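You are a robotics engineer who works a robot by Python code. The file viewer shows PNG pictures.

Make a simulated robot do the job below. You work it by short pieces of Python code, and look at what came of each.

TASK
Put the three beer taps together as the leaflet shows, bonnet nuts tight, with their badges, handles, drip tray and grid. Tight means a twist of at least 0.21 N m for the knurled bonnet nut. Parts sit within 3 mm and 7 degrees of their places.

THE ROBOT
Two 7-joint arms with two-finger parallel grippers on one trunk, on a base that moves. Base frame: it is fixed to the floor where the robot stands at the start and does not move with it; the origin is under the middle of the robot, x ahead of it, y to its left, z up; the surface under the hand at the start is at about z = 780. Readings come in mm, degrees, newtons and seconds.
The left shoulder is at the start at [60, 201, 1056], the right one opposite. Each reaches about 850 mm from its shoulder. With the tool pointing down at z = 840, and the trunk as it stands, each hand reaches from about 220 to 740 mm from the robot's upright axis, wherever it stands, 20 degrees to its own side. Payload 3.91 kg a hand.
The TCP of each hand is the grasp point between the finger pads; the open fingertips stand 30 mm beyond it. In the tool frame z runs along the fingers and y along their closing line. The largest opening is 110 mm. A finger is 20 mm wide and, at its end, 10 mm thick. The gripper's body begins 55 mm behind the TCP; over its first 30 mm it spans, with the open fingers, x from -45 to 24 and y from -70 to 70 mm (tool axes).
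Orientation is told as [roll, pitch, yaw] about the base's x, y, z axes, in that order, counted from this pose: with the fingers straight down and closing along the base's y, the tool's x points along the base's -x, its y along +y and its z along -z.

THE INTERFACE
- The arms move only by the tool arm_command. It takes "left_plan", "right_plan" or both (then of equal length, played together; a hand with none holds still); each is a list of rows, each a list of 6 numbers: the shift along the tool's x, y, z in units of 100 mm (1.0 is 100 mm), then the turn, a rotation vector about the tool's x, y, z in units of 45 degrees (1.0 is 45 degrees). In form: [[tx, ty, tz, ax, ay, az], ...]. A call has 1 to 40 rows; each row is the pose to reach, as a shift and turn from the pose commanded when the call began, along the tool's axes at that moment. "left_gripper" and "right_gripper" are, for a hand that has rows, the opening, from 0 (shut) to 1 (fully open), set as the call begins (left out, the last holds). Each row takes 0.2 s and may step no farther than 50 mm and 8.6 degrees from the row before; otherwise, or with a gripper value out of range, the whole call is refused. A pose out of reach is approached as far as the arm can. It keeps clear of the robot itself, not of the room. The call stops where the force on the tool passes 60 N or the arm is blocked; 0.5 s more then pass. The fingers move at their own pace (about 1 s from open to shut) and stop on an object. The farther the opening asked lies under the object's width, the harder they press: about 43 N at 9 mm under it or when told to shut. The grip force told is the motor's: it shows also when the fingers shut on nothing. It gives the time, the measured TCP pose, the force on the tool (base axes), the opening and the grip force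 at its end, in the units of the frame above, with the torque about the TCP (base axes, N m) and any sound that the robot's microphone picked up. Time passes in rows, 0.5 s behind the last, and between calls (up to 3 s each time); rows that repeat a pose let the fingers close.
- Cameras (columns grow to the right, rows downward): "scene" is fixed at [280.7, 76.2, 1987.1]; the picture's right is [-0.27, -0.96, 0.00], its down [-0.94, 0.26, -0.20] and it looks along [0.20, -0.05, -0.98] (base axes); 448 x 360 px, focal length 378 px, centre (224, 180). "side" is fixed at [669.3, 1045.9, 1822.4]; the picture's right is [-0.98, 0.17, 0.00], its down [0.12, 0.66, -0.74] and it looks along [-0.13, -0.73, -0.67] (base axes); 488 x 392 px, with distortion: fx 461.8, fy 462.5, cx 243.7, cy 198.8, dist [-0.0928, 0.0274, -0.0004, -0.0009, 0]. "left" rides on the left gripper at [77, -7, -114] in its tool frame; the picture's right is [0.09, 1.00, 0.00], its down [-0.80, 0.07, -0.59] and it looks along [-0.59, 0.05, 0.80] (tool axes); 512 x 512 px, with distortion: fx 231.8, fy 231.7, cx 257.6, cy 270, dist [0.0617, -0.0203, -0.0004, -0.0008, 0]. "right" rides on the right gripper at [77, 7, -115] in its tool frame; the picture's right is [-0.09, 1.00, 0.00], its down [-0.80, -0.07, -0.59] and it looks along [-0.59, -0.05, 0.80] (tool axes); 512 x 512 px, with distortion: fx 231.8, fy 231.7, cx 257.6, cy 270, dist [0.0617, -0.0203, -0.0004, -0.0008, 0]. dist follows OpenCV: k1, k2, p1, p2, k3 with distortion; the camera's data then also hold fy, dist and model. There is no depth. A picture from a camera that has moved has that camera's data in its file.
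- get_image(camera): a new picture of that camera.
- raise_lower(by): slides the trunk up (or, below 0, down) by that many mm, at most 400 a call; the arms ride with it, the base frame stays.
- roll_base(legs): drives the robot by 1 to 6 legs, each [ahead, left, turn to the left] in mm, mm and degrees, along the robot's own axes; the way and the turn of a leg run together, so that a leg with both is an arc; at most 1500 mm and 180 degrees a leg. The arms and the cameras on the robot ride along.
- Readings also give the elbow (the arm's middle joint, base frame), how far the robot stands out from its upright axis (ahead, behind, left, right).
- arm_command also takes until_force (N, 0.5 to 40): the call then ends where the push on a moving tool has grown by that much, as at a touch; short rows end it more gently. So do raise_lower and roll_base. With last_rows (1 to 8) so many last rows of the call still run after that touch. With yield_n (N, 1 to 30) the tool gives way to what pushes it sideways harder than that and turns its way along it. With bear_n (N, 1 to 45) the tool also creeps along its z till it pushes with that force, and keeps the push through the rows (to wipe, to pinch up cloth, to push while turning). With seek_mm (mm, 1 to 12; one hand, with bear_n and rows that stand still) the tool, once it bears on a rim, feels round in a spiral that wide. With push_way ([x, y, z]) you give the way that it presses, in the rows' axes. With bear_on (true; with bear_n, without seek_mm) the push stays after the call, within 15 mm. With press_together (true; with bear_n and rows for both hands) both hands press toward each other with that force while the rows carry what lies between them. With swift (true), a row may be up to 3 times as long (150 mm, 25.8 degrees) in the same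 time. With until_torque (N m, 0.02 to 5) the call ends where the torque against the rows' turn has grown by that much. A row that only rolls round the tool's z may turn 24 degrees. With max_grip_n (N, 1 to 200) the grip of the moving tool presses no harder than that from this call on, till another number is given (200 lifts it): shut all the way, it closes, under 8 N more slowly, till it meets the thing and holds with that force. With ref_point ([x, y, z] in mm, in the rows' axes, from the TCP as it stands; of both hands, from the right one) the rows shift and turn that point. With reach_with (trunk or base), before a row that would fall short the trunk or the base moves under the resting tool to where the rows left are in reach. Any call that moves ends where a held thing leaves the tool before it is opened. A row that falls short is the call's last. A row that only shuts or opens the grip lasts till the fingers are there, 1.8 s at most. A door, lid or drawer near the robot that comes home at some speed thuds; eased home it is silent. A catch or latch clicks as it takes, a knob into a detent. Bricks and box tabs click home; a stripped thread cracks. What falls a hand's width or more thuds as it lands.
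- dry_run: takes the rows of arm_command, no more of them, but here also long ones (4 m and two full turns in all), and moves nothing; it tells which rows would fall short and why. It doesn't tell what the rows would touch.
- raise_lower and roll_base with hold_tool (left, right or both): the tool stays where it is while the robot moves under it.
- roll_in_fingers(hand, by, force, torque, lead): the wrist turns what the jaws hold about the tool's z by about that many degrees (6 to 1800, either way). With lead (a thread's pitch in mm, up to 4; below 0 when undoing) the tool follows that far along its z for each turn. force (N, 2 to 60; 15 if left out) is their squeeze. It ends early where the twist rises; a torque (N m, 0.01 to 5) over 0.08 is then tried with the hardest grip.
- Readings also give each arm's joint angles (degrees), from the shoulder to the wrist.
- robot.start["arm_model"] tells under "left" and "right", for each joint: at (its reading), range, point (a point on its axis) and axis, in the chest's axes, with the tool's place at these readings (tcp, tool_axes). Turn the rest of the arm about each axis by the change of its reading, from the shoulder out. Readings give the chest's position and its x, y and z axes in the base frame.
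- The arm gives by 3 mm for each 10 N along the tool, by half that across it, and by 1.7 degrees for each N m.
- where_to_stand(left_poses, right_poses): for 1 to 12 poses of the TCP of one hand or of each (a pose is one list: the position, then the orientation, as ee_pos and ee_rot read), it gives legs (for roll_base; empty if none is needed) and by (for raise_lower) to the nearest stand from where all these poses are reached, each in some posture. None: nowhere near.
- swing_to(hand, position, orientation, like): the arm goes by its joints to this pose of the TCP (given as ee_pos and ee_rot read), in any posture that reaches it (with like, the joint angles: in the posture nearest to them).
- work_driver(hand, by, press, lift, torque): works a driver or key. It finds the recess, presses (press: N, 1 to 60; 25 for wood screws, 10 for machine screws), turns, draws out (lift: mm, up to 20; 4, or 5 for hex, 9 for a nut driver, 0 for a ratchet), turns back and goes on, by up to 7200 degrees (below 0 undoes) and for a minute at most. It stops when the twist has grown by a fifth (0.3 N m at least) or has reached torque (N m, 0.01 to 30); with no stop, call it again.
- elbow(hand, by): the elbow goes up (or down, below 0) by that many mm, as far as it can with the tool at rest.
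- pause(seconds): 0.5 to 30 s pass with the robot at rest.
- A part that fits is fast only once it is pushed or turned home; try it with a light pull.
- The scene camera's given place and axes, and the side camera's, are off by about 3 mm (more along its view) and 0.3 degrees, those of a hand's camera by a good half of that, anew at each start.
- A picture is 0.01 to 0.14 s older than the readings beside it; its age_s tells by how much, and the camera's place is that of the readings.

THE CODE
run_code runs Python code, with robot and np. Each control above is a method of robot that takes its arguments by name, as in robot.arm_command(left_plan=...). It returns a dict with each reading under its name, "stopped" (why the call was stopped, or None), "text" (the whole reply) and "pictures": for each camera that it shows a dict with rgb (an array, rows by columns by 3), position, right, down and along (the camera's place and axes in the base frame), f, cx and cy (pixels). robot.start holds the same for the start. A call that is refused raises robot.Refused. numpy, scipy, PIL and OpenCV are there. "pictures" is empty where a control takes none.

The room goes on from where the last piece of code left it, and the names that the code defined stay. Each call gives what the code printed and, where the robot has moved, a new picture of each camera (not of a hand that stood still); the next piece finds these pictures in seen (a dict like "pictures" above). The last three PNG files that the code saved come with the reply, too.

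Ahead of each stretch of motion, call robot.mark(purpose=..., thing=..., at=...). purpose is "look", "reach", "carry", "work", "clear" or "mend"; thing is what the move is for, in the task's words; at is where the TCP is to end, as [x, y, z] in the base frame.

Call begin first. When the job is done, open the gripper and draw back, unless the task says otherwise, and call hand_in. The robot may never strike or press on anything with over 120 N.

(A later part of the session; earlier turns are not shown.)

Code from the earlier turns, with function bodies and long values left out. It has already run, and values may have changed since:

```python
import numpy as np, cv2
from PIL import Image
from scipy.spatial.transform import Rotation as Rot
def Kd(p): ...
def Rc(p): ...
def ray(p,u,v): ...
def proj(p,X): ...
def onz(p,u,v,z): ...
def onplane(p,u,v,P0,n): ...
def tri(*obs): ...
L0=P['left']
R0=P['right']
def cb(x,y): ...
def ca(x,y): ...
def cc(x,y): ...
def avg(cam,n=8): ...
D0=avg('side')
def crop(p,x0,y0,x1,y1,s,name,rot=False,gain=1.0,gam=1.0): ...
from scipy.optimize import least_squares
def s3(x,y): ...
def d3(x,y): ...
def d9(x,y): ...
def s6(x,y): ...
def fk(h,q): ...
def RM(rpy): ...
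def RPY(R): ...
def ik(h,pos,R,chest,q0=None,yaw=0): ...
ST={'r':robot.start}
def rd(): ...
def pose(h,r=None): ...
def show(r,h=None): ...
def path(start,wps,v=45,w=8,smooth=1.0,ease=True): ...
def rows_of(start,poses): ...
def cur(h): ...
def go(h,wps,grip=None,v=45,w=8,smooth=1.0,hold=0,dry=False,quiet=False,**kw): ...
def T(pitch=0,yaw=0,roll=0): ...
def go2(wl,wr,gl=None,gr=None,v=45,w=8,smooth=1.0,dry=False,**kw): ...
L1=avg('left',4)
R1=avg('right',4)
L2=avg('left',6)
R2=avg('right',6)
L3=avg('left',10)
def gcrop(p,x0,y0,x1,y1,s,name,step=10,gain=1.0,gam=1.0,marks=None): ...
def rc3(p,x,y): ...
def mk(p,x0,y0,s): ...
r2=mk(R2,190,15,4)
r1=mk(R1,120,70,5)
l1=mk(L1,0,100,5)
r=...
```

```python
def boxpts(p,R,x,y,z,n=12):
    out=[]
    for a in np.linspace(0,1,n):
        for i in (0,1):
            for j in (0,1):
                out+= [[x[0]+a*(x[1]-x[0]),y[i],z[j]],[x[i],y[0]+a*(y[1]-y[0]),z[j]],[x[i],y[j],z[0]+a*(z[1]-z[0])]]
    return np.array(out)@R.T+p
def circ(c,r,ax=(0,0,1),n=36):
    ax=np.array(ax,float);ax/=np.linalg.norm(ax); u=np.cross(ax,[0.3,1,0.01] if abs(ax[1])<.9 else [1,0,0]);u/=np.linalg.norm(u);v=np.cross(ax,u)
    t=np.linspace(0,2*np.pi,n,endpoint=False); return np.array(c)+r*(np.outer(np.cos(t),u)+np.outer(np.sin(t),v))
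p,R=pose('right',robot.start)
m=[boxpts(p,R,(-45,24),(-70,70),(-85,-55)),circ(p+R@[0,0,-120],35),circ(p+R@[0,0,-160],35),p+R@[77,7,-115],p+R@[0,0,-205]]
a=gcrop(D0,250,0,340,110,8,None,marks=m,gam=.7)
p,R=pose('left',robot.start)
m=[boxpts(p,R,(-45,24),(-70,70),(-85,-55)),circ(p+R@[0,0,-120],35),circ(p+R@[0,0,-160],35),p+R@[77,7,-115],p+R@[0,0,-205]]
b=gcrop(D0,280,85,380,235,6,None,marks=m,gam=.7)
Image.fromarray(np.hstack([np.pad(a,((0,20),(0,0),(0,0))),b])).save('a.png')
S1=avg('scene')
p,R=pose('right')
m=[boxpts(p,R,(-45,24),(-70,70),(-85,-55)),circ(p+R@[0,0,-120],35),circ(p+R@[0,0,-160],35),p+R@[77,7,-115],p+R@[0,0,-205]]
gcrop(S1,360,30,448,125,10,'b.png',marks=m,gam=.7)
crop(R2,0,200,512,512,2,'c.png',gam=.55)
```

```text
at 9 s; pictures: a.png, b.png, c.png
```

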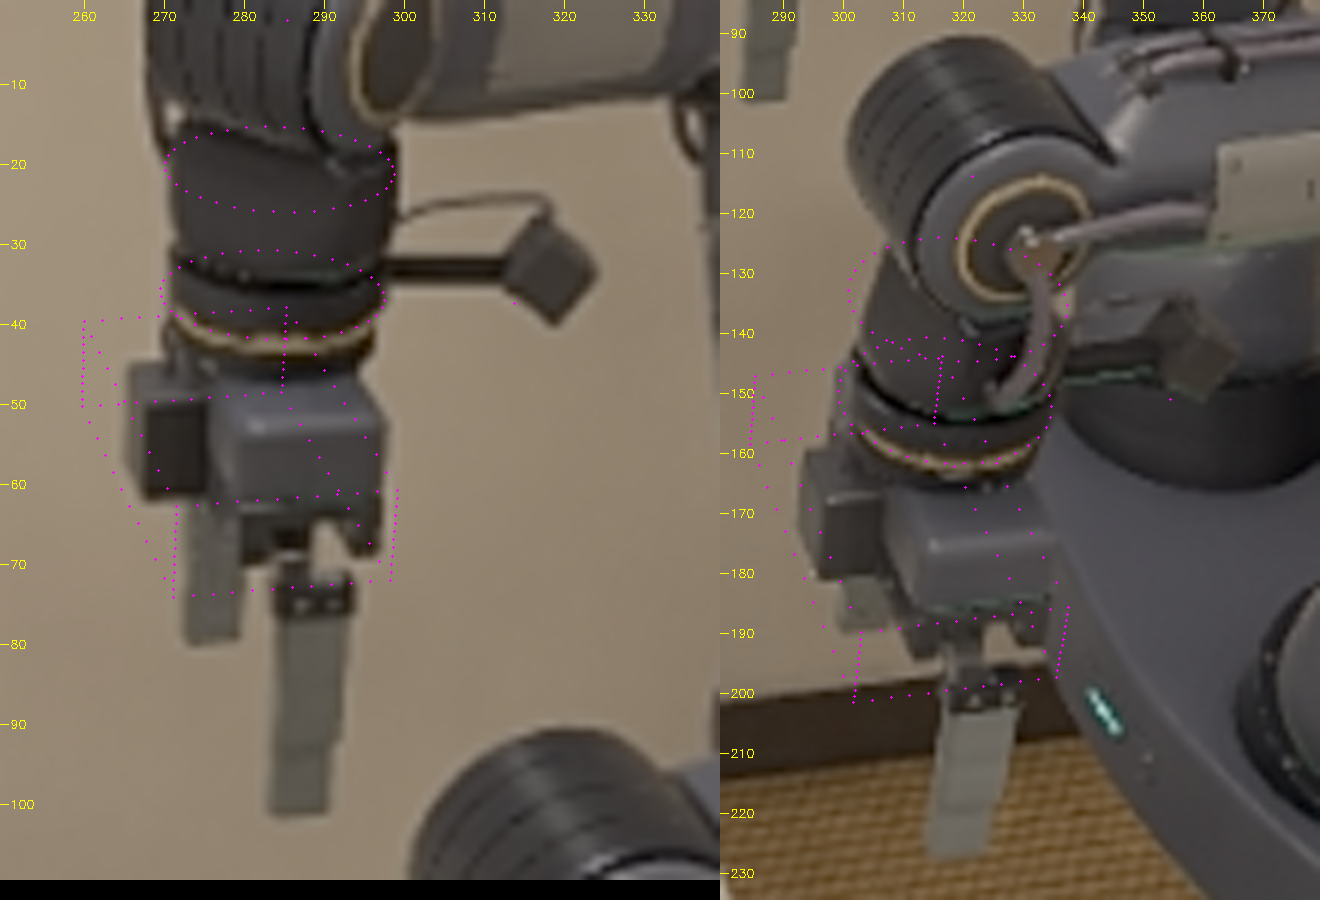

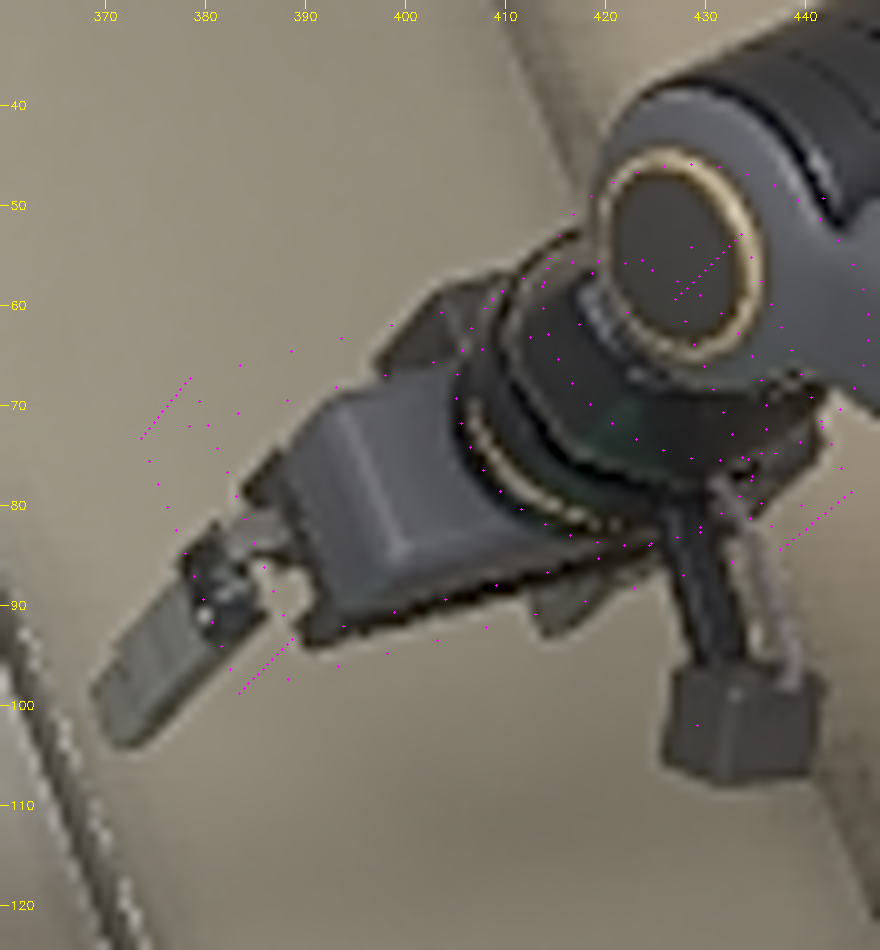

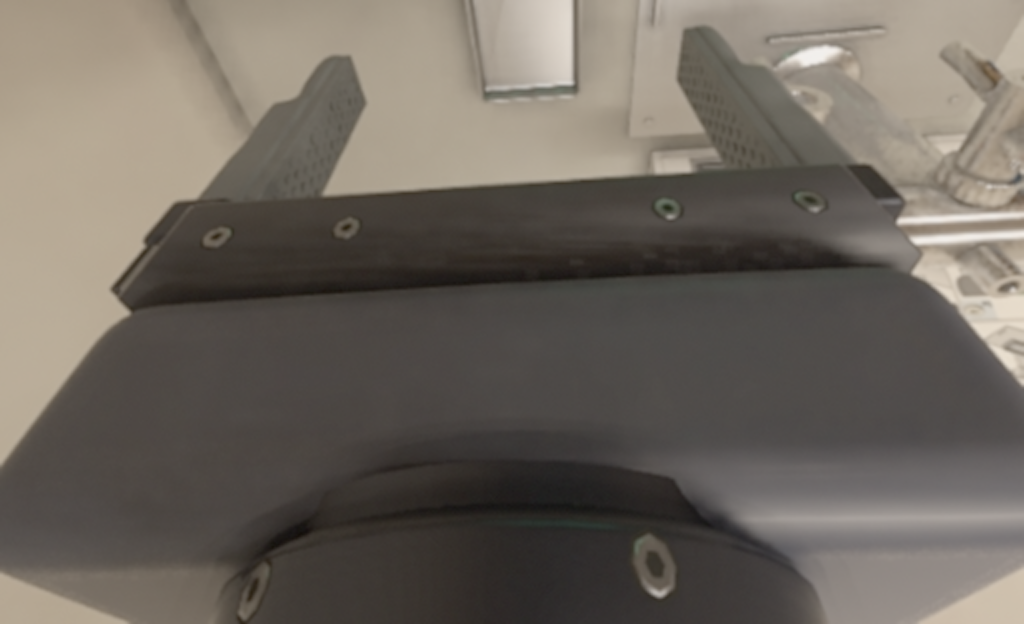

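```python
def tipm(h):
    p,R=pose(h); o=rd()[h+'_opening']/2
    return np.array([[x,y,30] for y in(-o,o) for x in (10,-10)])@R.T+p
Rn=avg('right',6);Ln=avg('left',6)
print(proj(Rn,tipm('right')));print(proj(Ln,tipm('left')))
for h,c in(('right',Rn),('left',Ln)):
    p,R=pose(h); print(R.T@(c['position']-p)); print(np.round(Rc(c)@R,4).tolist())
a=np.hstack([gcrop(Rn,140,200,200,270,10,None,marks=[tipm('right')],gam=.7),gcrop(Rn,320,200,380,270,10,None,marks=[tipm('right')],gam=.7)])
b=np.hstack([gcrop(Ln,140,200,200,270,10,None,marks=[tipm('left')],gam=.7),gcrop(Ln,320,200,380,270,10,None,marks=[tipm('left')],gam=.7)])
Image.fromarray(np.vstack([a,b])).save('a.png')
```

```text
[[176.7 230.5]
 [184.9 255. ]
 [339.4 216.8]
 [335.9 243.1]]
[[174.6 217. ]
 [178.3 243.5]
 [338.4 230.5]
 [330.2 255. ]]
[  78.2    6.5 -115.3]
[[-0.0896, 0.996, -0.0023], [-0.8013, -0.0734, -0.5938], [-0.5915, -0.0514, 0.8046]]
[  78.1   -6.7 -114.6]
[[0.0891, 0.996, -0.0015], [-0.8008, 0.0706, -0.5946], [-0.5922, 0.0541, 0.8041]]
at 9 s; pictures: a.png
```

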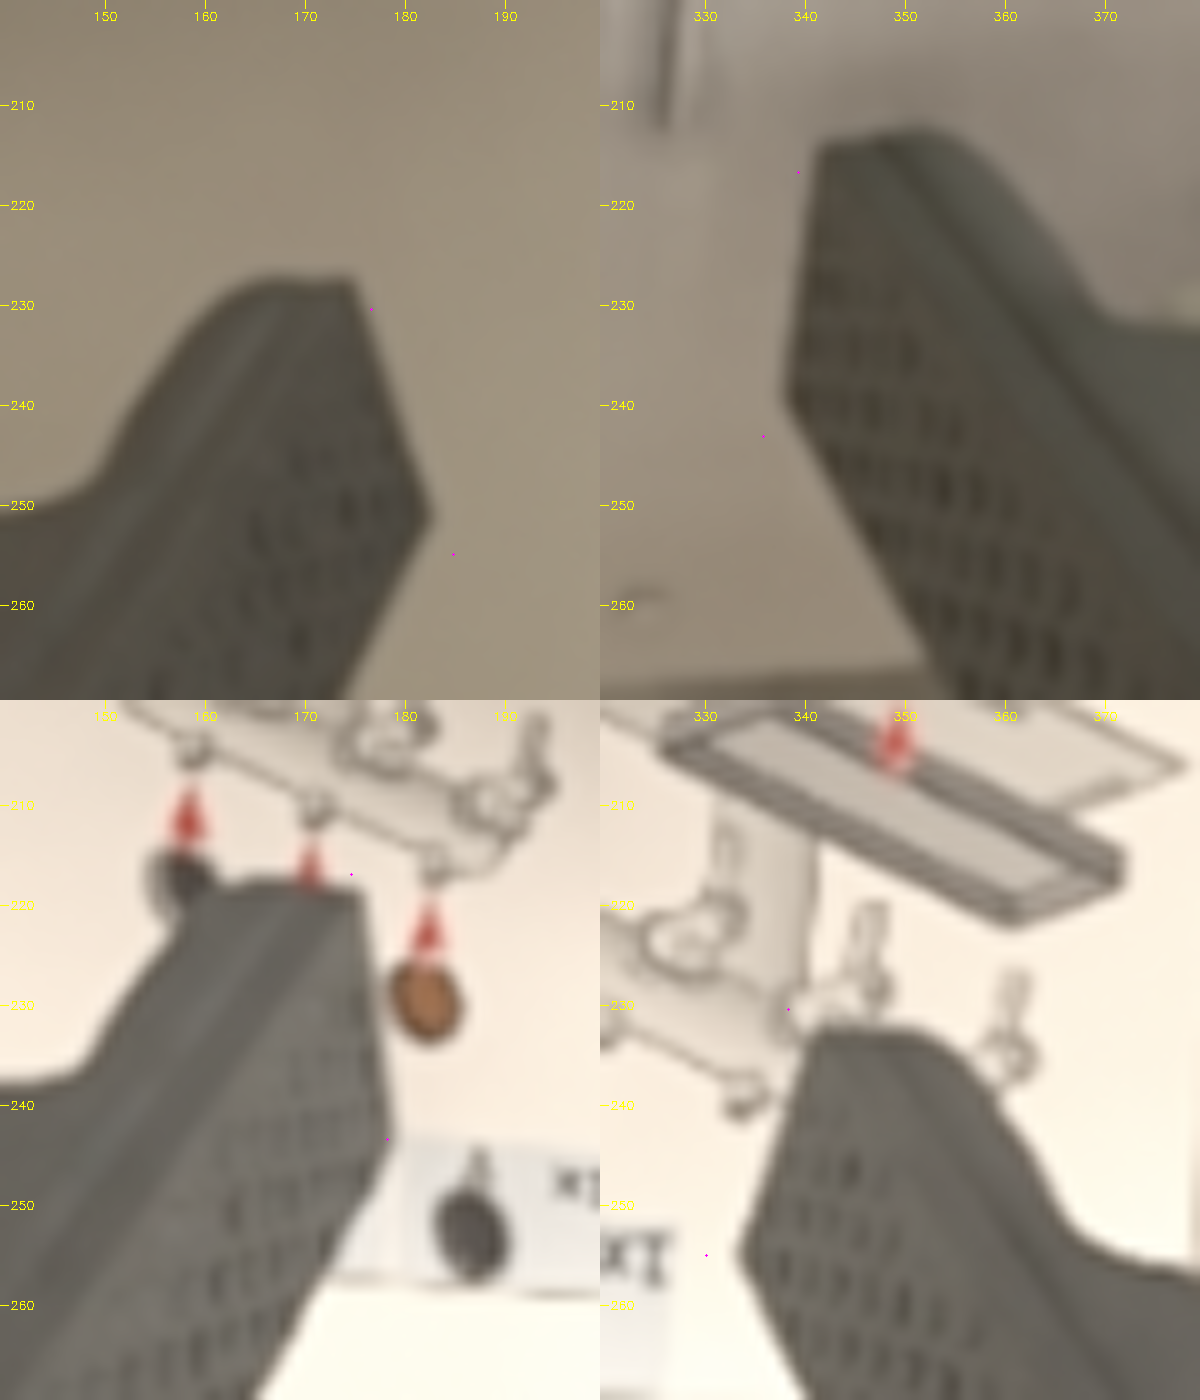

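```python
np.set_printoptions(precision=2,suppress=True,linewidth=150)
for n,c in [('R0',R0),('R1',R1),('R2',R2),('Rn',Rn),('seenR',seen['right']),('rdR',rd()['pictures'].get('right')),('L0',L0),('L1',L1),('L2',L2),('L3',L3),('Ln',Ln),('rdL',rd()['pictures'].get('left'))]:
    if c is not None: print(n,c['position'],np.round(Rc(c),4).tolist())
print(robot.get_image(camera='left')['text'])
print(rd()['text'])
```

```text
R0 [ 297.9  -30.5 1354.6] [[0.0868, 0.9962, -0.0007], [0.8014, -0.0695, 0.594], [0.5917, -0.0522, -0.8045]]
R1 [ 457.8 -260.  1432.9] [[0.0806, 0.9967, -0.0006], [0.8034, -0.0646, 0.5919], [0.5899, -0.0482, -0.806]]
R2 [ 487.1 -458.4 1195. ] [[0.0898, 0.996, 0.0021], [0.8013, -0.0735, 0.5937], [0.5914, -0.0516, -0.8046]]
Rn [ 486.9 -458.4 1195. ] [[0.0896, 0.996, 0.0023], [0.8013, -0.0734, 0.5938], [0.5915, -0.0514, -0.8046]]
seenR [ 486.9 -458.4 1195. ] [[0.0896, 0.996, 0.0023], [0.8013, -0.0734, 0.5938], [0.5915, -0.0514, -0.8046]]
L0 [ 320.8  336.  1277.2] [[-0.0885, 0.9961, -0.0], [0.802, 0.0712, 0.5931], [0.5908, 0.0525, -0.8051]]
L1 [ 479.2  106.4 1357.7] [[-0.0941, 0.9956, 0.0008], [0.8018, 0.0752, 0.5928], [0.5901, 0.0565, -0.8054]]
L2 [ 619.5 -149.7 1227. ] [[-0.0895, 0.9959, -0.0171], [0.6629, 0.0724, 0.7451], [0.7434, 0.0554, -0.6667]]
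L3 [ 766.  -136.5 1136.5] [[-0.0821, 0.996, -0.0346], [0.4928, 0.0706, 0.8672], [0.8663, 0.0541, -0.4967]]
Ln [ 766.  -136.5 1136.5] [[-0.0821, 0.996, -0.0346], [0.4928, 0.0706, 0.8672], [0.8663, 0.0541, -0.4967]]
taken
time_s: 8.8
left_ee_pos: [883.7, -129.8, 1063.2]
left_ee_rot: [0.0, -23.8, 0.0]
left_contact_force: [0.2, -0.3, 0.7]
left_wrist_torque: [0.0, 0.01, 0.0]
left_opening: 110.2
left_grasp_force: 0.1
left_joint angles: [-12.0, 61.1, 3.6, 45.8, -32.3, 56.8, 22.8]
left_elbow: [508.2, -31.2, 1312.9]
right_ee_pos: [565.1, -464.9, 1079.7]
right_ee_rot: [0.0, 0.0, 0.0]
right_contact_force: [0.7, 0.5, -0.8]
right_wrist_torque: [-0.03, 0.0, 0.02]
right_opening: 110.0
right_grasp_force: 0.0
right_joint angles: [-20.7, 15.0, -20.5, 109.9, -17.6, 57.5, 10.9]
right_elbow: [305.6, -516.2, 1455.2]
left joints allow a turn about the tool's z of: [200.0, -160.0]
trunk travel left (down, up): [-580.0, 10.0]
robot x, y, heading: [158.3, -231.0, 0.6]
stands out: [745.0, 287.0, 287.0, 346.0]
chest position: [162.8, -231.0, 1136.3]
chest axes: [[1.0, 0.0063, -0.0022], [-0.0063, 1.0, 0.0004], [0.0022, -0.0004, 1.0]]
at 9 s; pictures: none, as the robot has not moved
```

```python
def orth(M): return Rot.from_matrix(M).as_matrix()
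NOM={'left':(np.array([77,-7.2,-114.5]),orth(np.array([[0.0880,0.9961,0],[-0.8015,0.0708,-0.5938],[-0.5915,0.0523,0.8046]]))),
     'right':(np.array([77.3,7.,-114.8]),orth(np.array([[-0.0880,0.9961,0],[-0.8015,-0.0708,-0.5938],[-0.5915,-0.0523,0.8046]])))}
MNT={}
def camof(p,R,mnt,base):
    c=dict(base); c['position']=p+R@mnt[0]; M=mnt[1]@R.T; c['right'],c['down'],c['along']=M; return c
FOBS={'right':[(174.7,227.3),(182.8,251),(341.5,214),(337.8,239.5)],'left':[(175.5,218.5),(179,244.5),(340.5,232.3),(333.3,255)]}
for h,c in(('right',Rn),('left',Ln)):
    X=np.array([[x,y,30] for y in(-55.05,55.05) for x in (10,-10)])
    def mm(x): return (NOM[h][0]+x[:3],NOM[h][1]@Rot.from_rotvec(np.radians(x[3:])).as_matrix())
    f=lambda x:np.r_[(proj(camof(np.zeros(3),np.eye(3),mm(x),c),X)-FOBS[h]).ravel()/0.4,x[:3]/2,x[3:]/.2]
    s=least_squares(f,np.zeros(6)); MNT[h]=mm(s.x); print(h,s.x,s.fun[:8]*.4)
def toolof(h,c):
    R=orth(Rc(c)).T@NOM[h][1]; return np.array(c['position'])-R@NOM[h][0],R
def fix(h,c):
    if 'raw' in c: c=c['raw']
    p,R=toolof(h,c); o=camof(p,R,MNT[h],c); o['tool']=(p,R); o['raw']=c; o['h']=h; return o
def snap(h,n=6): return fix(h,avg(h,n))
L0,L1,L2,L3=[fix('left',c) for c in (L0,L1,L2,L3)]; R0,R1,R2=[fix('right',c) for c in (R0,R1,R2)]
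for c in (L0,L1,L2,L3,R0,R1,R2): print(c['tool'][0],RPY(c['tool'][1]))
r2=mk(R2,190,15,4); r1=mk(R1,120,70,5); l1=mk(L1,0,100,5)
for n,o in [('plate NR',[r2(535,549),r1(512,424),l1(125,111)]),('plate NL',[r1(1197,359),l1(977,217)]),
 ('railF r',[r2(845,561),r1(750,439),l1(440,192)]),('railF l',[r2(1125,531),r1(949,419),l1(694,226)]),
 ('railB r',[r2(777,821),l1(518,456)]),('railB l',[r2(1010,800),l1(743,477)]),
 ('railR n',[r2(565,657),r1(553,505),l1(200,229)]),('railR f',[r2(549,793),r1(571,622),l1(264,376)]),
 ('railL n',[r1(1156,454),l1(947,317)]),('railL f',[r1(1138,574),l1(961,451)]),
 ('spout2',[r2(1138,838),r1(877,640),l1(440,455)]),('spout1',[r1(1150,620),l1(785,485)]),
 ('tray NR',[r2(74,88),r1(87,89)]),('tray NL',[r2(403,46),r1(319,68)]),('tray FL',[r2(398,932),r1(460,739)]),('tray FR',[r2(205,944),r1(292,751)]),
 ('bon1',[l1(705,643),rc3(L2,480,555)]),('bon2',[l1(312,607),r1(901,767),rc3(L2,917,604)]),('bon3',[r1(607,788),rc3(L2,1405,668)]),
 ('s2',[l1(369,842),r1(902,957),rc3(L2,907,291)]),('s3',[r1(628,971),rc3(L2,1287,329)])]:
    print(n,*tri(*o))
for q in [(74,88),(403,46),(398,932),(205,944)]: print(onz(*r2(*q),800))
```

```text
right [-2.25 -0.54  1.39 -0.05  0.13  0.08] [ 0.02 -0.7   0.38  0.89 -0.12 -0.86 -0.26  0.84]
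left [ 0.75 -0.28  1.84  0.04  0.02 -0.1 ] [ 0.06 -0.37  0.24  0.3   0.41 -0.97 -0.77  1.11]
[ 397.7   343.23 1162.63] [-0.    0.05  0.03]
[ 556.    114.15 1243.1 ] [0.04 0.08 0.35]
[ 718.26 -142.08 1130.67] [  0.05 -11.8    0.18]
[ 882.71 -129.04 1062.92] [  0.06 -23.85   0.06]
[ 375.23  -37.49 1239.82] [-0.04 -0.01  0.07]
[ 534.87 -266.47 1317.92] [-0.02  0.14  0.43]
[ 564.4  -465.29 1080.19] [ 0.12 -0.   -0.1 ]
plate NR [ 571.5  -360.12  778.26] [0.23 0.76 0.84]
plate NL [572.29 -20.94 776.69] [1.1 1.1]
railF r [ 586.61 -240.67  784.81] [0.36 1.1  0.74]
railF l [ 586.88 -139.83  785.17] [1.01 2.45 1.7 ]
railB r [ 695.69 -241.28  787.13] [0.37 0.37]
railB l [ 695.86 -139.79  785.43] [0.25 0.25]
railR n [ 611.3  -345.06  783.96] [1.09 2.54 1.45]
railR f [ 671.87 -345.16  782.53] [1.26 2.04 0.81]
railL n [611.95 -35.85 783.73] [1.32 1.32]
railL f [671.4  -34.92 782.64] [1.48 1.48]
spout2 [ 649.5  -192.45  911.11] [0.94 2.45 1.79]
spout1 [649.43 -70.94 910.01] [0.17 0.17]
tray NR [ 432.11 -512.27  798.04] [0.53 0.53]
tray NL [ 431.57 -414.51  795.11] [0.49 0.49]
tray FL [ 727.89 -416.6   800.92] [2.36 2.36]
tray FR [ 724.55 -511.63  806.32] [0.9 0.9]
bon1 [673.14 -71.3  997.53] [0.35 0.35]
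bon2 [ 672.08 -191.42  995.86] [1.39 2.55 1.85]
bon3 [ 672.44 -312.88  992.65] [1.82 1.82]
s2 [ 752.14 -191.34 1016.03] [0.68 2.86 2.38]
s3 [ 752.69 -311.71 1013.07] [3.23 3.23]
[ 432.89 -511.81  800.  ]
[ 432.74 -414.93  800.  ]
[ 730.95 -417.41  800.  ]
[ 729.31 -513.01  800.  ]
at 9 s; pictures: none, as the robot has not moved
```

```python
def est(h):
    c=robot.get_image(camera=h)['pictures'][h]; p1,R1_=toolof(h,c); p2,R2_=pose(h)
    return (p1+p2)/2, Rot.from_matrix(np.array([R1_,R2_])).mean().as_matrix()
cur=est
robot.mark(purpose='reach',thing='drip tray',at=[626.5,-416.5,865])
go2([([870,60,1075],T(-25)),([855,193,1030],T(-25)),([850,193,930],T(-25))],[([626.5,-416.5,900],T(0,-.3)),([626.5,-416.5,865],T(0,-.3),25)],gl=.4,gr=.3)
L4=snap('left');R3=snap('right')
print(L4['tool'][0],R3['tool'][0])
gcrop(R3,100,0,420,290,4,'a.png',step=20)
gcrop(L4,60,0,512,300,3,'b.png',step=20,gam=.7)
```

```text
left pos [854.0, 192.3, 928.2] rot [0.1, -25.2, 0.0] F [0.4, 0.3, -0.1] T [-0.01, 0.0, 0.0] open 44.0 grip 0.1
right pos [628.5, -416.2, 867.4] rot [0.3, -0.1, 0.0] F [0.7, -0.1, -0.2] T [0.02, 0.01, 0.01] open 33.3 grip 0.1
  t 12.1 stopped None ["left joints allow a turn about the tool's z of: [170.0, -210.0]", "right joints allow a turn about the tool's z of: [220.0, -220.0]"]
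[854.8  191.25 929.26] [ 629.39 -415.91  866.81]
at 12 s; pictures: scene, right, left, side, a.png, b.png
```

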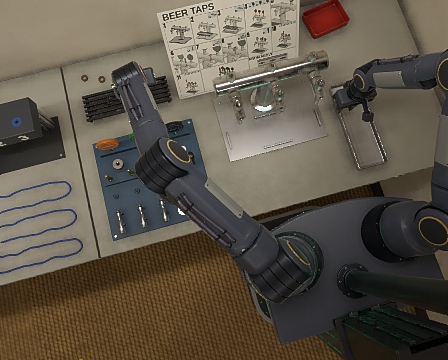

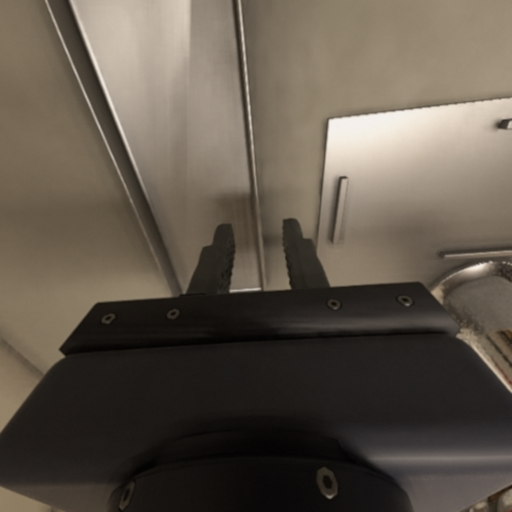

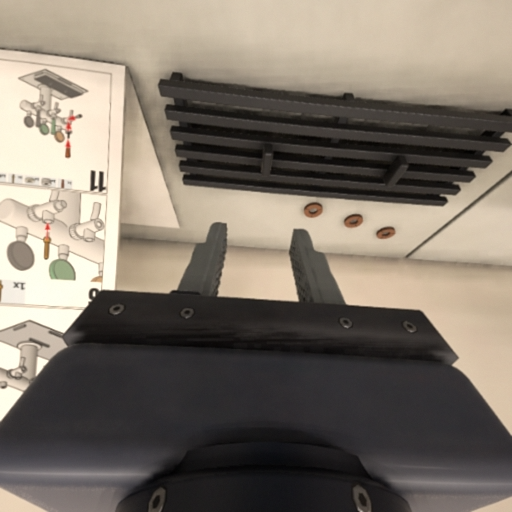

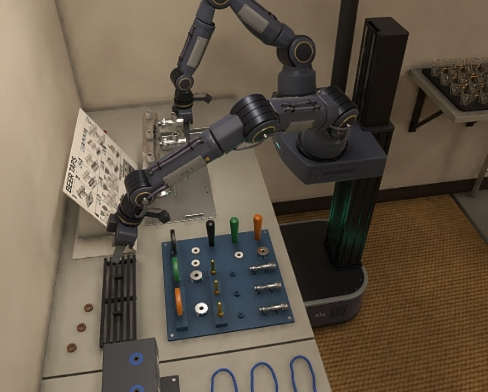

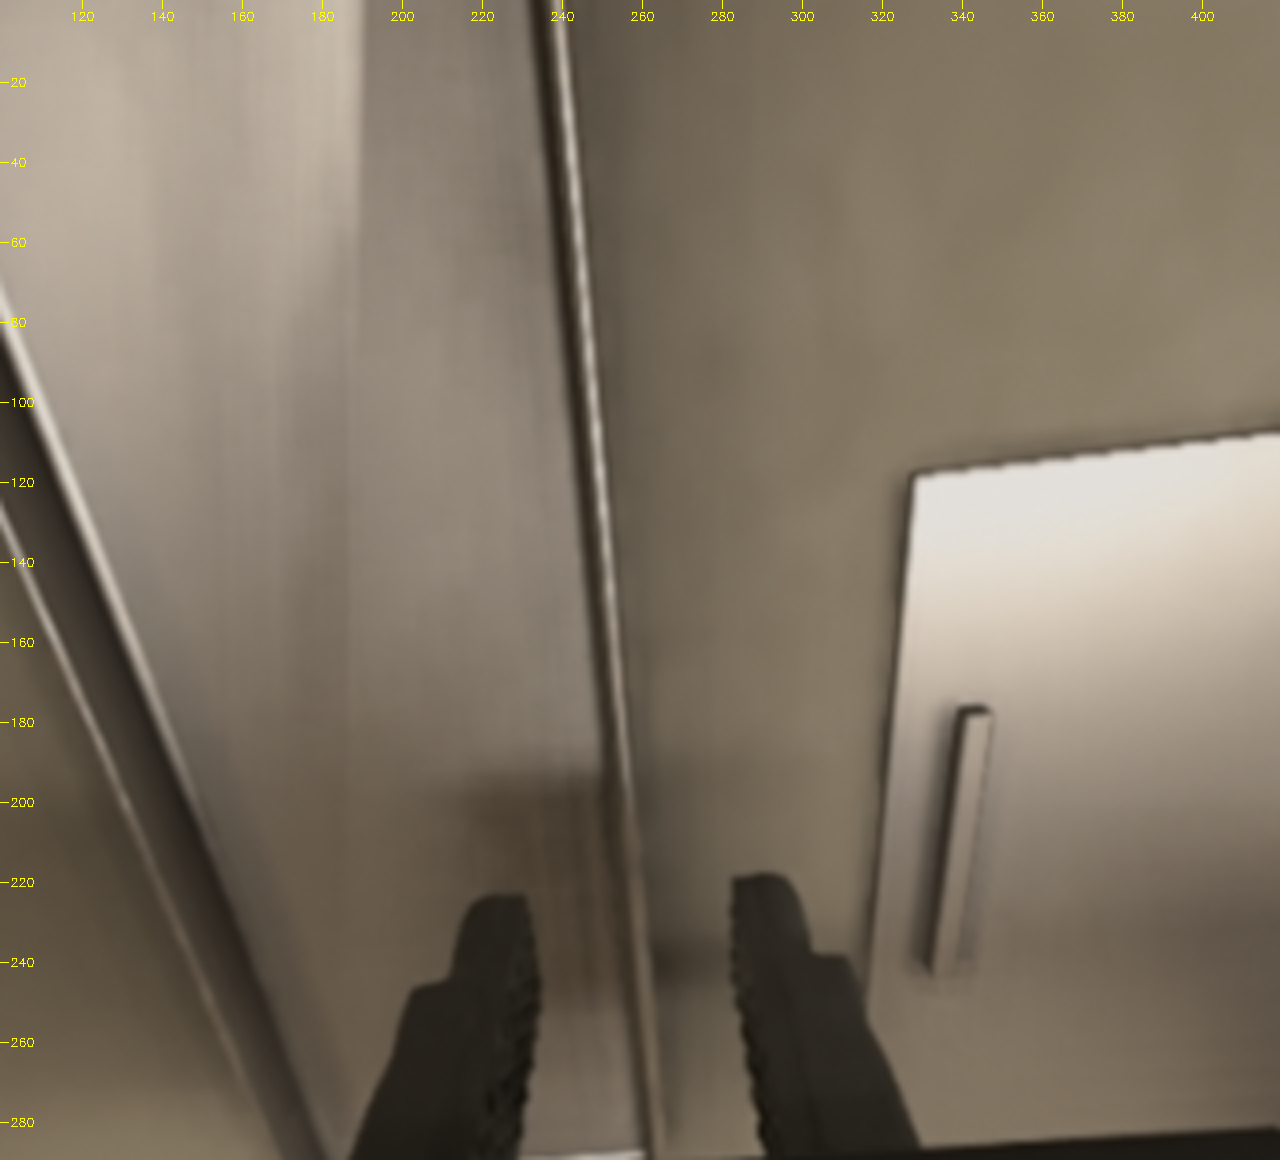

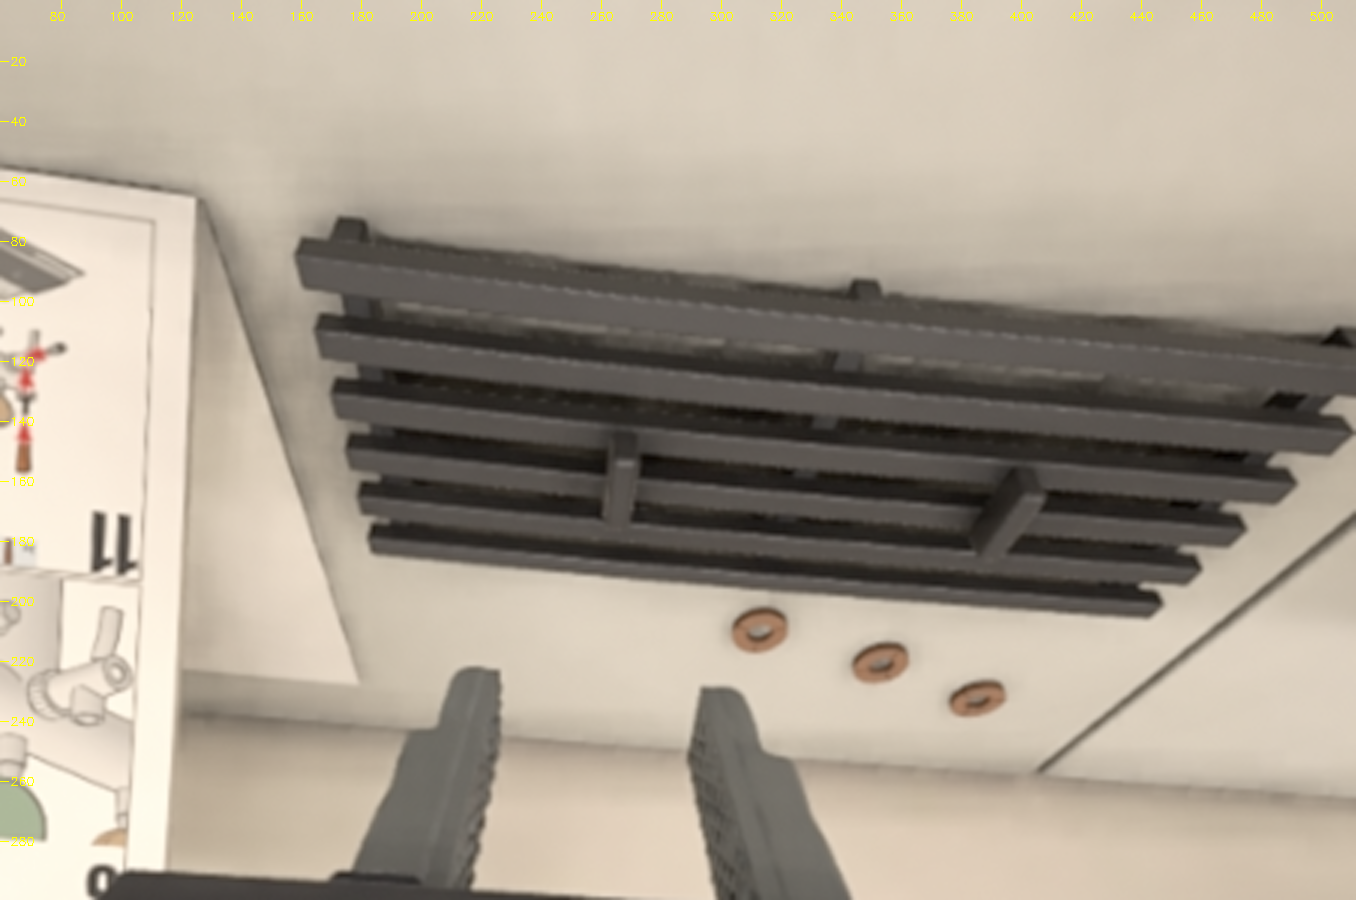

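```python
r3=mk(R3,100,0,4); l4=mk(L4,60,0,3)
print('rim L',onz(*r3(560,10),799),onz(*r3(612,620),799),onz(*r3(655,1130),799))
print('rim R',onz(*r3(2,508),799),onz(*r3(280,1150),799), 'floor R',onz(*r3(2,300),780),onz(*r3(200,820),780))
print('plate NR',tri(r3(913,473),r2(535,549),r1(512,424),l1(125,111)),onz(*r3(913,473),780))
print('railR',tri(r3(977,714),r2(565,657)),onz(*r3(977,714),786),onz(*r3(947,975),786))
print('floor far', onz(*r3(590,1155),781), onz(*r2(300,914),781))
print('knobR top',tri(l4(625,462),cb(441,206),cc(292,747)),tri(l4(617,525),cb(437,178),cc(258,748)))
print('knobR',onz(*l4(625,462),806),onz(*l4(617,525),806),'knobL',onz(*l4(1033,490),806),onz(*l4(990,556),806))
print('grid',[onz(*l4(*q),794) for q in [(296,258),(368,548),(1152,616),(1345,450)]])
gcrop(L4,245,125,290,190,16,'a.png',step=10,gam=.55)
gcrop(L1,230,40,430,250,6,'b.png',step=20,gam=.8)
gcrop(D0,160,215,300,345,9,'c.png',step=10,gam=.8)
```

```text
rim L [ 517.89 -415.07  799.  ] [ 587.46 -415.57  799.  ] [ 704.5 -416.5  799. ]
rim R [ 563.83 -512.42  799.  ] [ 702.31 -512.22  799.  ] floor R [ 537.75 -508.98  780.  ] [ 623.09 -510.    780.  ]
plate NR (array([ 571.89, -360.13,  778.14]), array([1.11, 0.56, 1.11, 0.46])) [ 572.83 -360.52  780.  ]
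railR (array([ 609.82, -348.31,  795.29]), array([0.76, 0.76])) [ 613.47 -345.24  786.  ] [ 673.48 -343.89  786.  ]
floor far [ 727.03 -436.26  781.  ] [ 727.42 -465.05  781.  ]
knobR top (array([866.11, 196.09, 811.02]), array([1.72, 4.65, 5.76])) (array([886.64, 194.98, 811.41]), array([2.77, 2.98, 2.81]))
knobR [871.58 197.18 806.  ] [893.84 197.25 806.  ] knobL [869.6  320.69 806.  ] [894.18 322.44 806.  ]
grid [array([835.24, 110.08, 794.  ]), array([924.08, 108.94, 794.  ]), array([926.06, 407.3 , 794.  ]), array([857.41, 410.18, 794.  ])]
at 12 s; pictures: a.png, b.png, c.png
```

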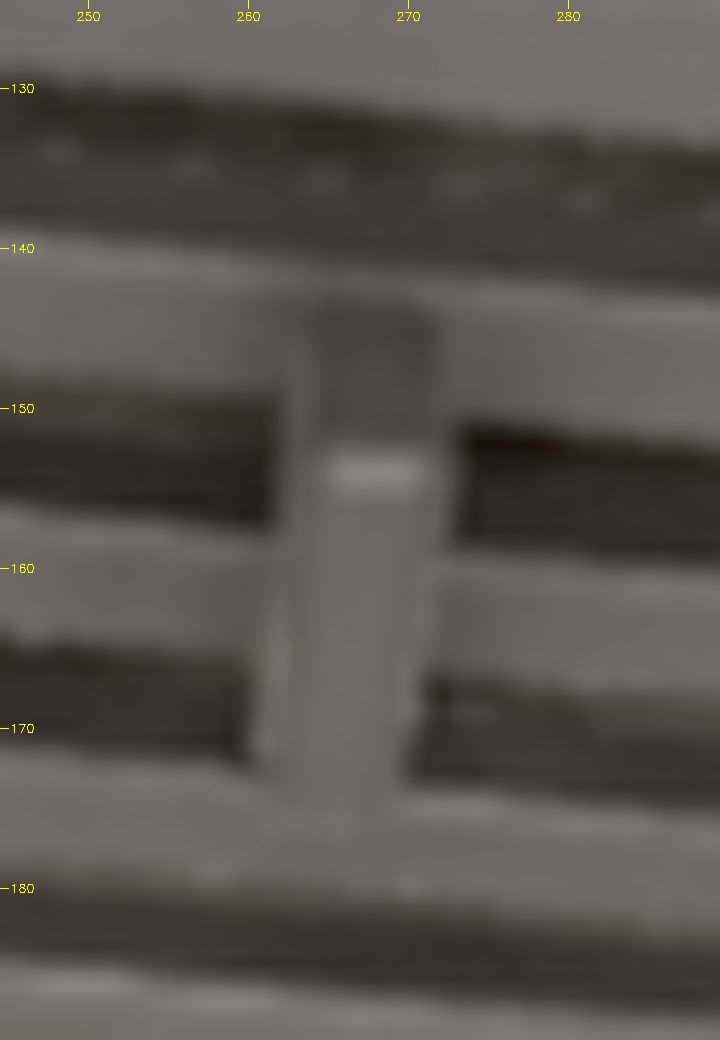

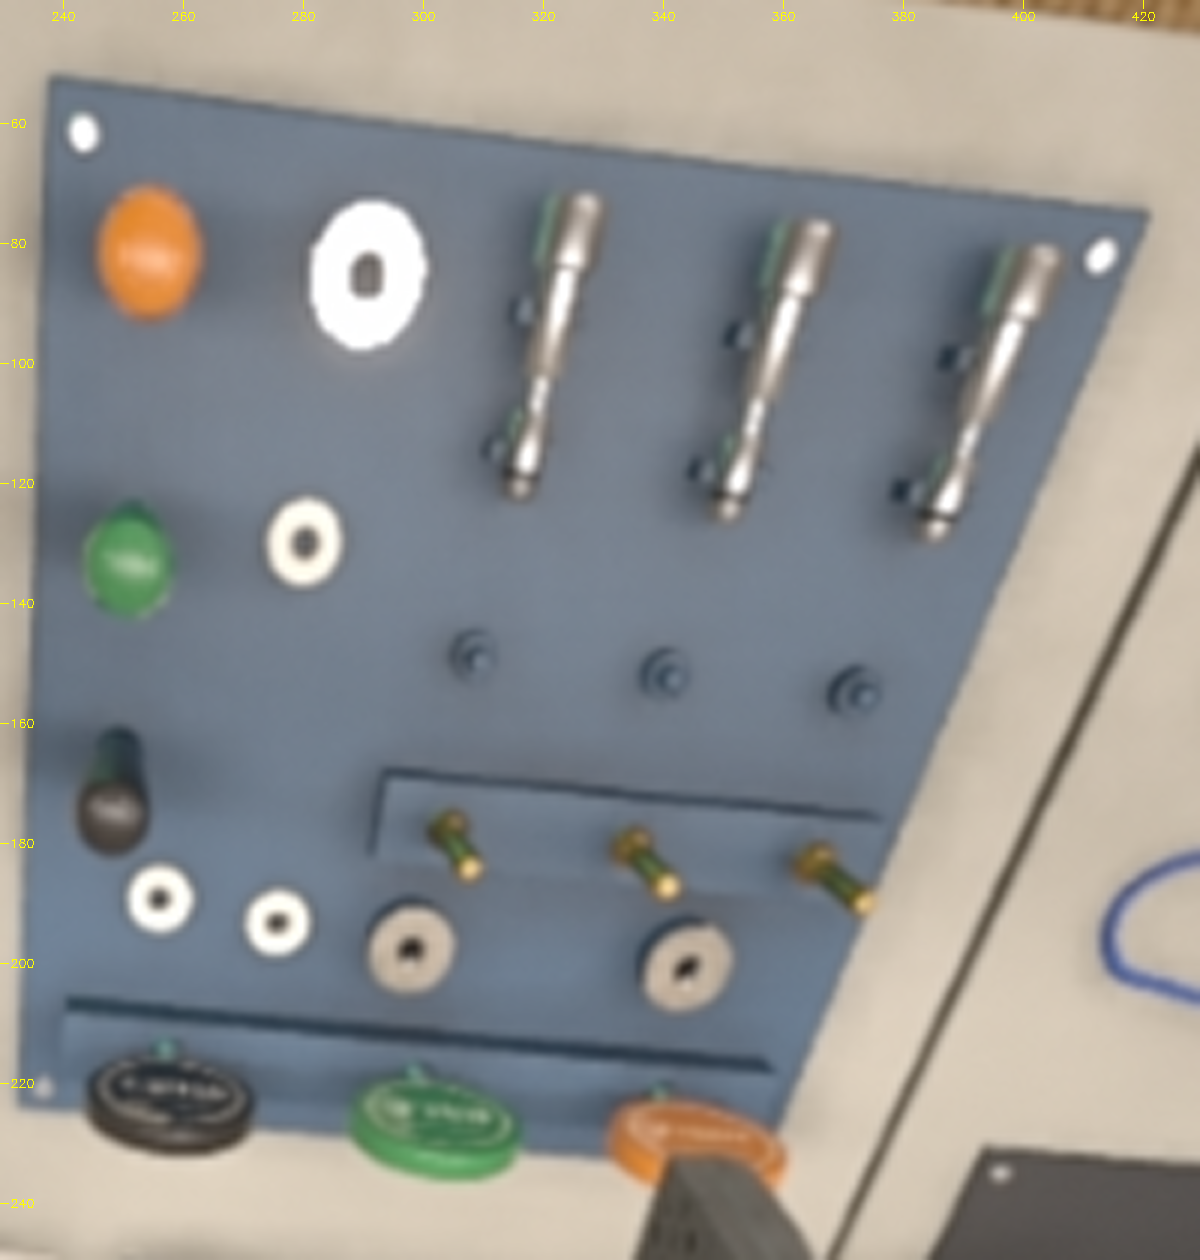

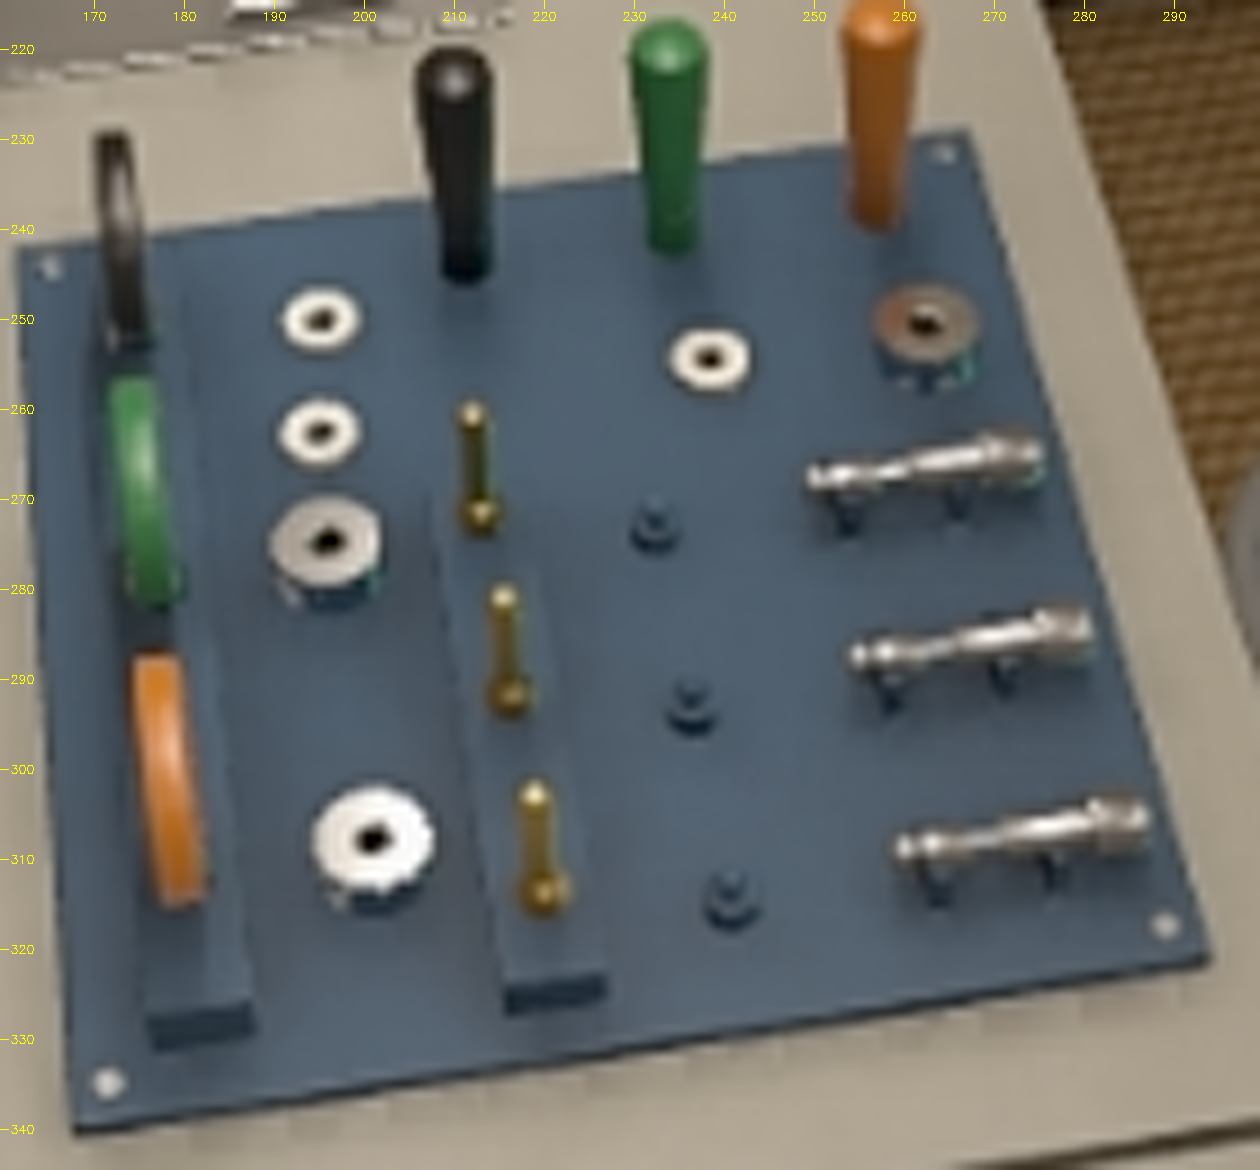

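```python
robot.mark(purpose='reach',thing='drip tray',at=[626.5,-416,816])
go('right',[([626.5,-415.9,816],T(0,-.4))],v=25)
print(est('right')[0])
def grip(h,g,**kw):
    r=robot.arm_command(**{h+'_plan':[[0]*6],h+'_gripper':float(g)},**kw); ST['r']=r; show(r,h); return r
grip('right',0)
R4=snap('right'); print(R4['tool'][0])
gcrop(R4,0,0,512,300,2,'a.png',step=20)
```

```text
right pos [628.0, -415.9, 813.5] rot [-0.3, 0.1, -0.5] F [0.0, -0.5, -0.8] T [0.02, 0.01, 0.01] open 33.3 grip 0.0
  t 13.3 stopped None ["right joints allow a turn about the tool's z of: [220.0, -230.0]"]
[ 628.13 -416.22  813.74]
right pos [628.3, -416.2, 814.6] rot [-0.2, 0.1, -0.4] F [0.0, 0.3, 0.2] T [0.11, 0.02, 0.07] open 2.5 grip 43.3
  t 14.3 stopped None ["right joints allow a turn about the tool's z of: [220.0, -230.0]"]
[ 626.59 -416.75  815.02]
at 14 s; pictures: scene, right, side, a.png
```

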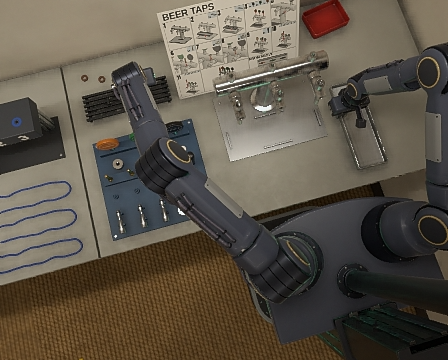

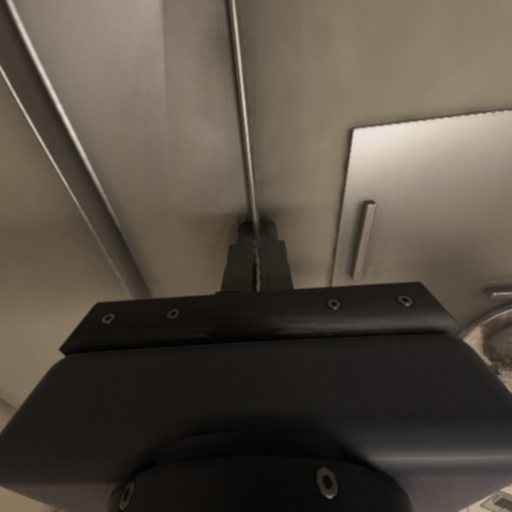

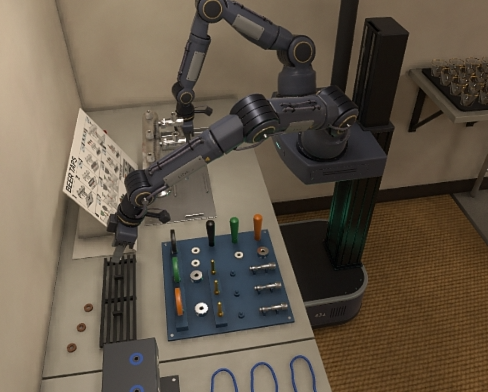

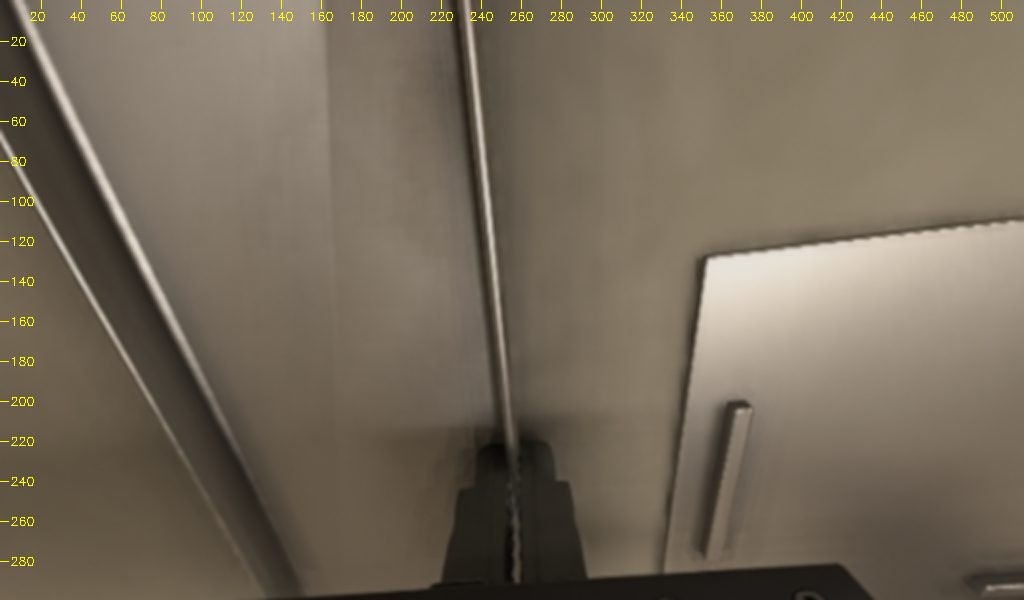

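```python
CM={'right':(np.array([627.5,-416.3,814.5]),T(0,-.4)),'left':(np.array([854.3,191.8,928.7]),T(-25.15))}
def cur(h): return CM.get(h) or est(h)
LOG=[]
def go(h,wps,grip=None,v=45,w=8,smooth=1.0,hold=0,dry=False,quiet=False,gain=.3,**kw):
    st=cur(h); ps=path(st,wps,v,w,smooth); ps+= [ps[-1]]*hold
    rows=[[float(x) for x in r] for r in rows_of(st,ps)]
    if dry:
        r=robot.dry_run(**{h+'_plan':rows}); print(len(rows),r['text']); return r
    a={h+'_plan':rows}
    if grip is not None: a[h+'_gripper']=float(grip)
    r=robot.arm_command(**a,**kw); ST['r']=r
    e=est(h); d=e[0]-ps[-1][0]; dr=Rot.from_matrix(e[1]@ps[-1][1].T).as_rotvec()
    LOG.append((h,ps[-1],e,r))
    if r['stopped'] or any(k in kw for k in ('bear_n','yield_n','seek_mm')) or np.linalg.norm(d)>5: CM[h]=e
    else: CM[h]=(ps[-1][0]+gain*d,Rot.from_rotvec(gain*dr).as_matrix()@ps[-1][1])
    if not quiet: show(r,h); print('  est-cmd',d,np.degrees(dr))
    return r
robot.mark(purpose='carry',thing='drip tray',at=[593.3,-144.4,817])
W=[([625,-416,842],T(0,0),25),([555,-335,845],T(0,45)),([545,-190,842],T(0,90)),([555,-144.4,838],T(0,90),30),([593.3,-144.4,832],T(0,90),20)]
go('right',W,dry=True,w=7)
go('right',W,w=7)
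R5=snap('right'); gcrop(R5,0,0,512,300,3,'a.png',step=20)
gcrop(avg('side',4),130,95,260,235,8,'b.png')
gcrop(avg('scene',4),200,60,350,180,8,'c.png')
```

```text
19 every row is in reach
right pos [594.8, -141.4, 830.7] rot [0.2, 0.2, 89.6] F [-0.4, -0.7, -3.2] T [0.16, 0.15, -0.03] open 2.5 grip 43.1
  t 18.5 stopped None ["right joints allow a turn about the tool's z of: [260.0, -160.0]"]
  est-cmd [ 1.89  3.02 -1.47] [-0.18  0.19 -0.4 ]
at 19 s; pictures: scene, right, side, a.png, b.png, c.png
```

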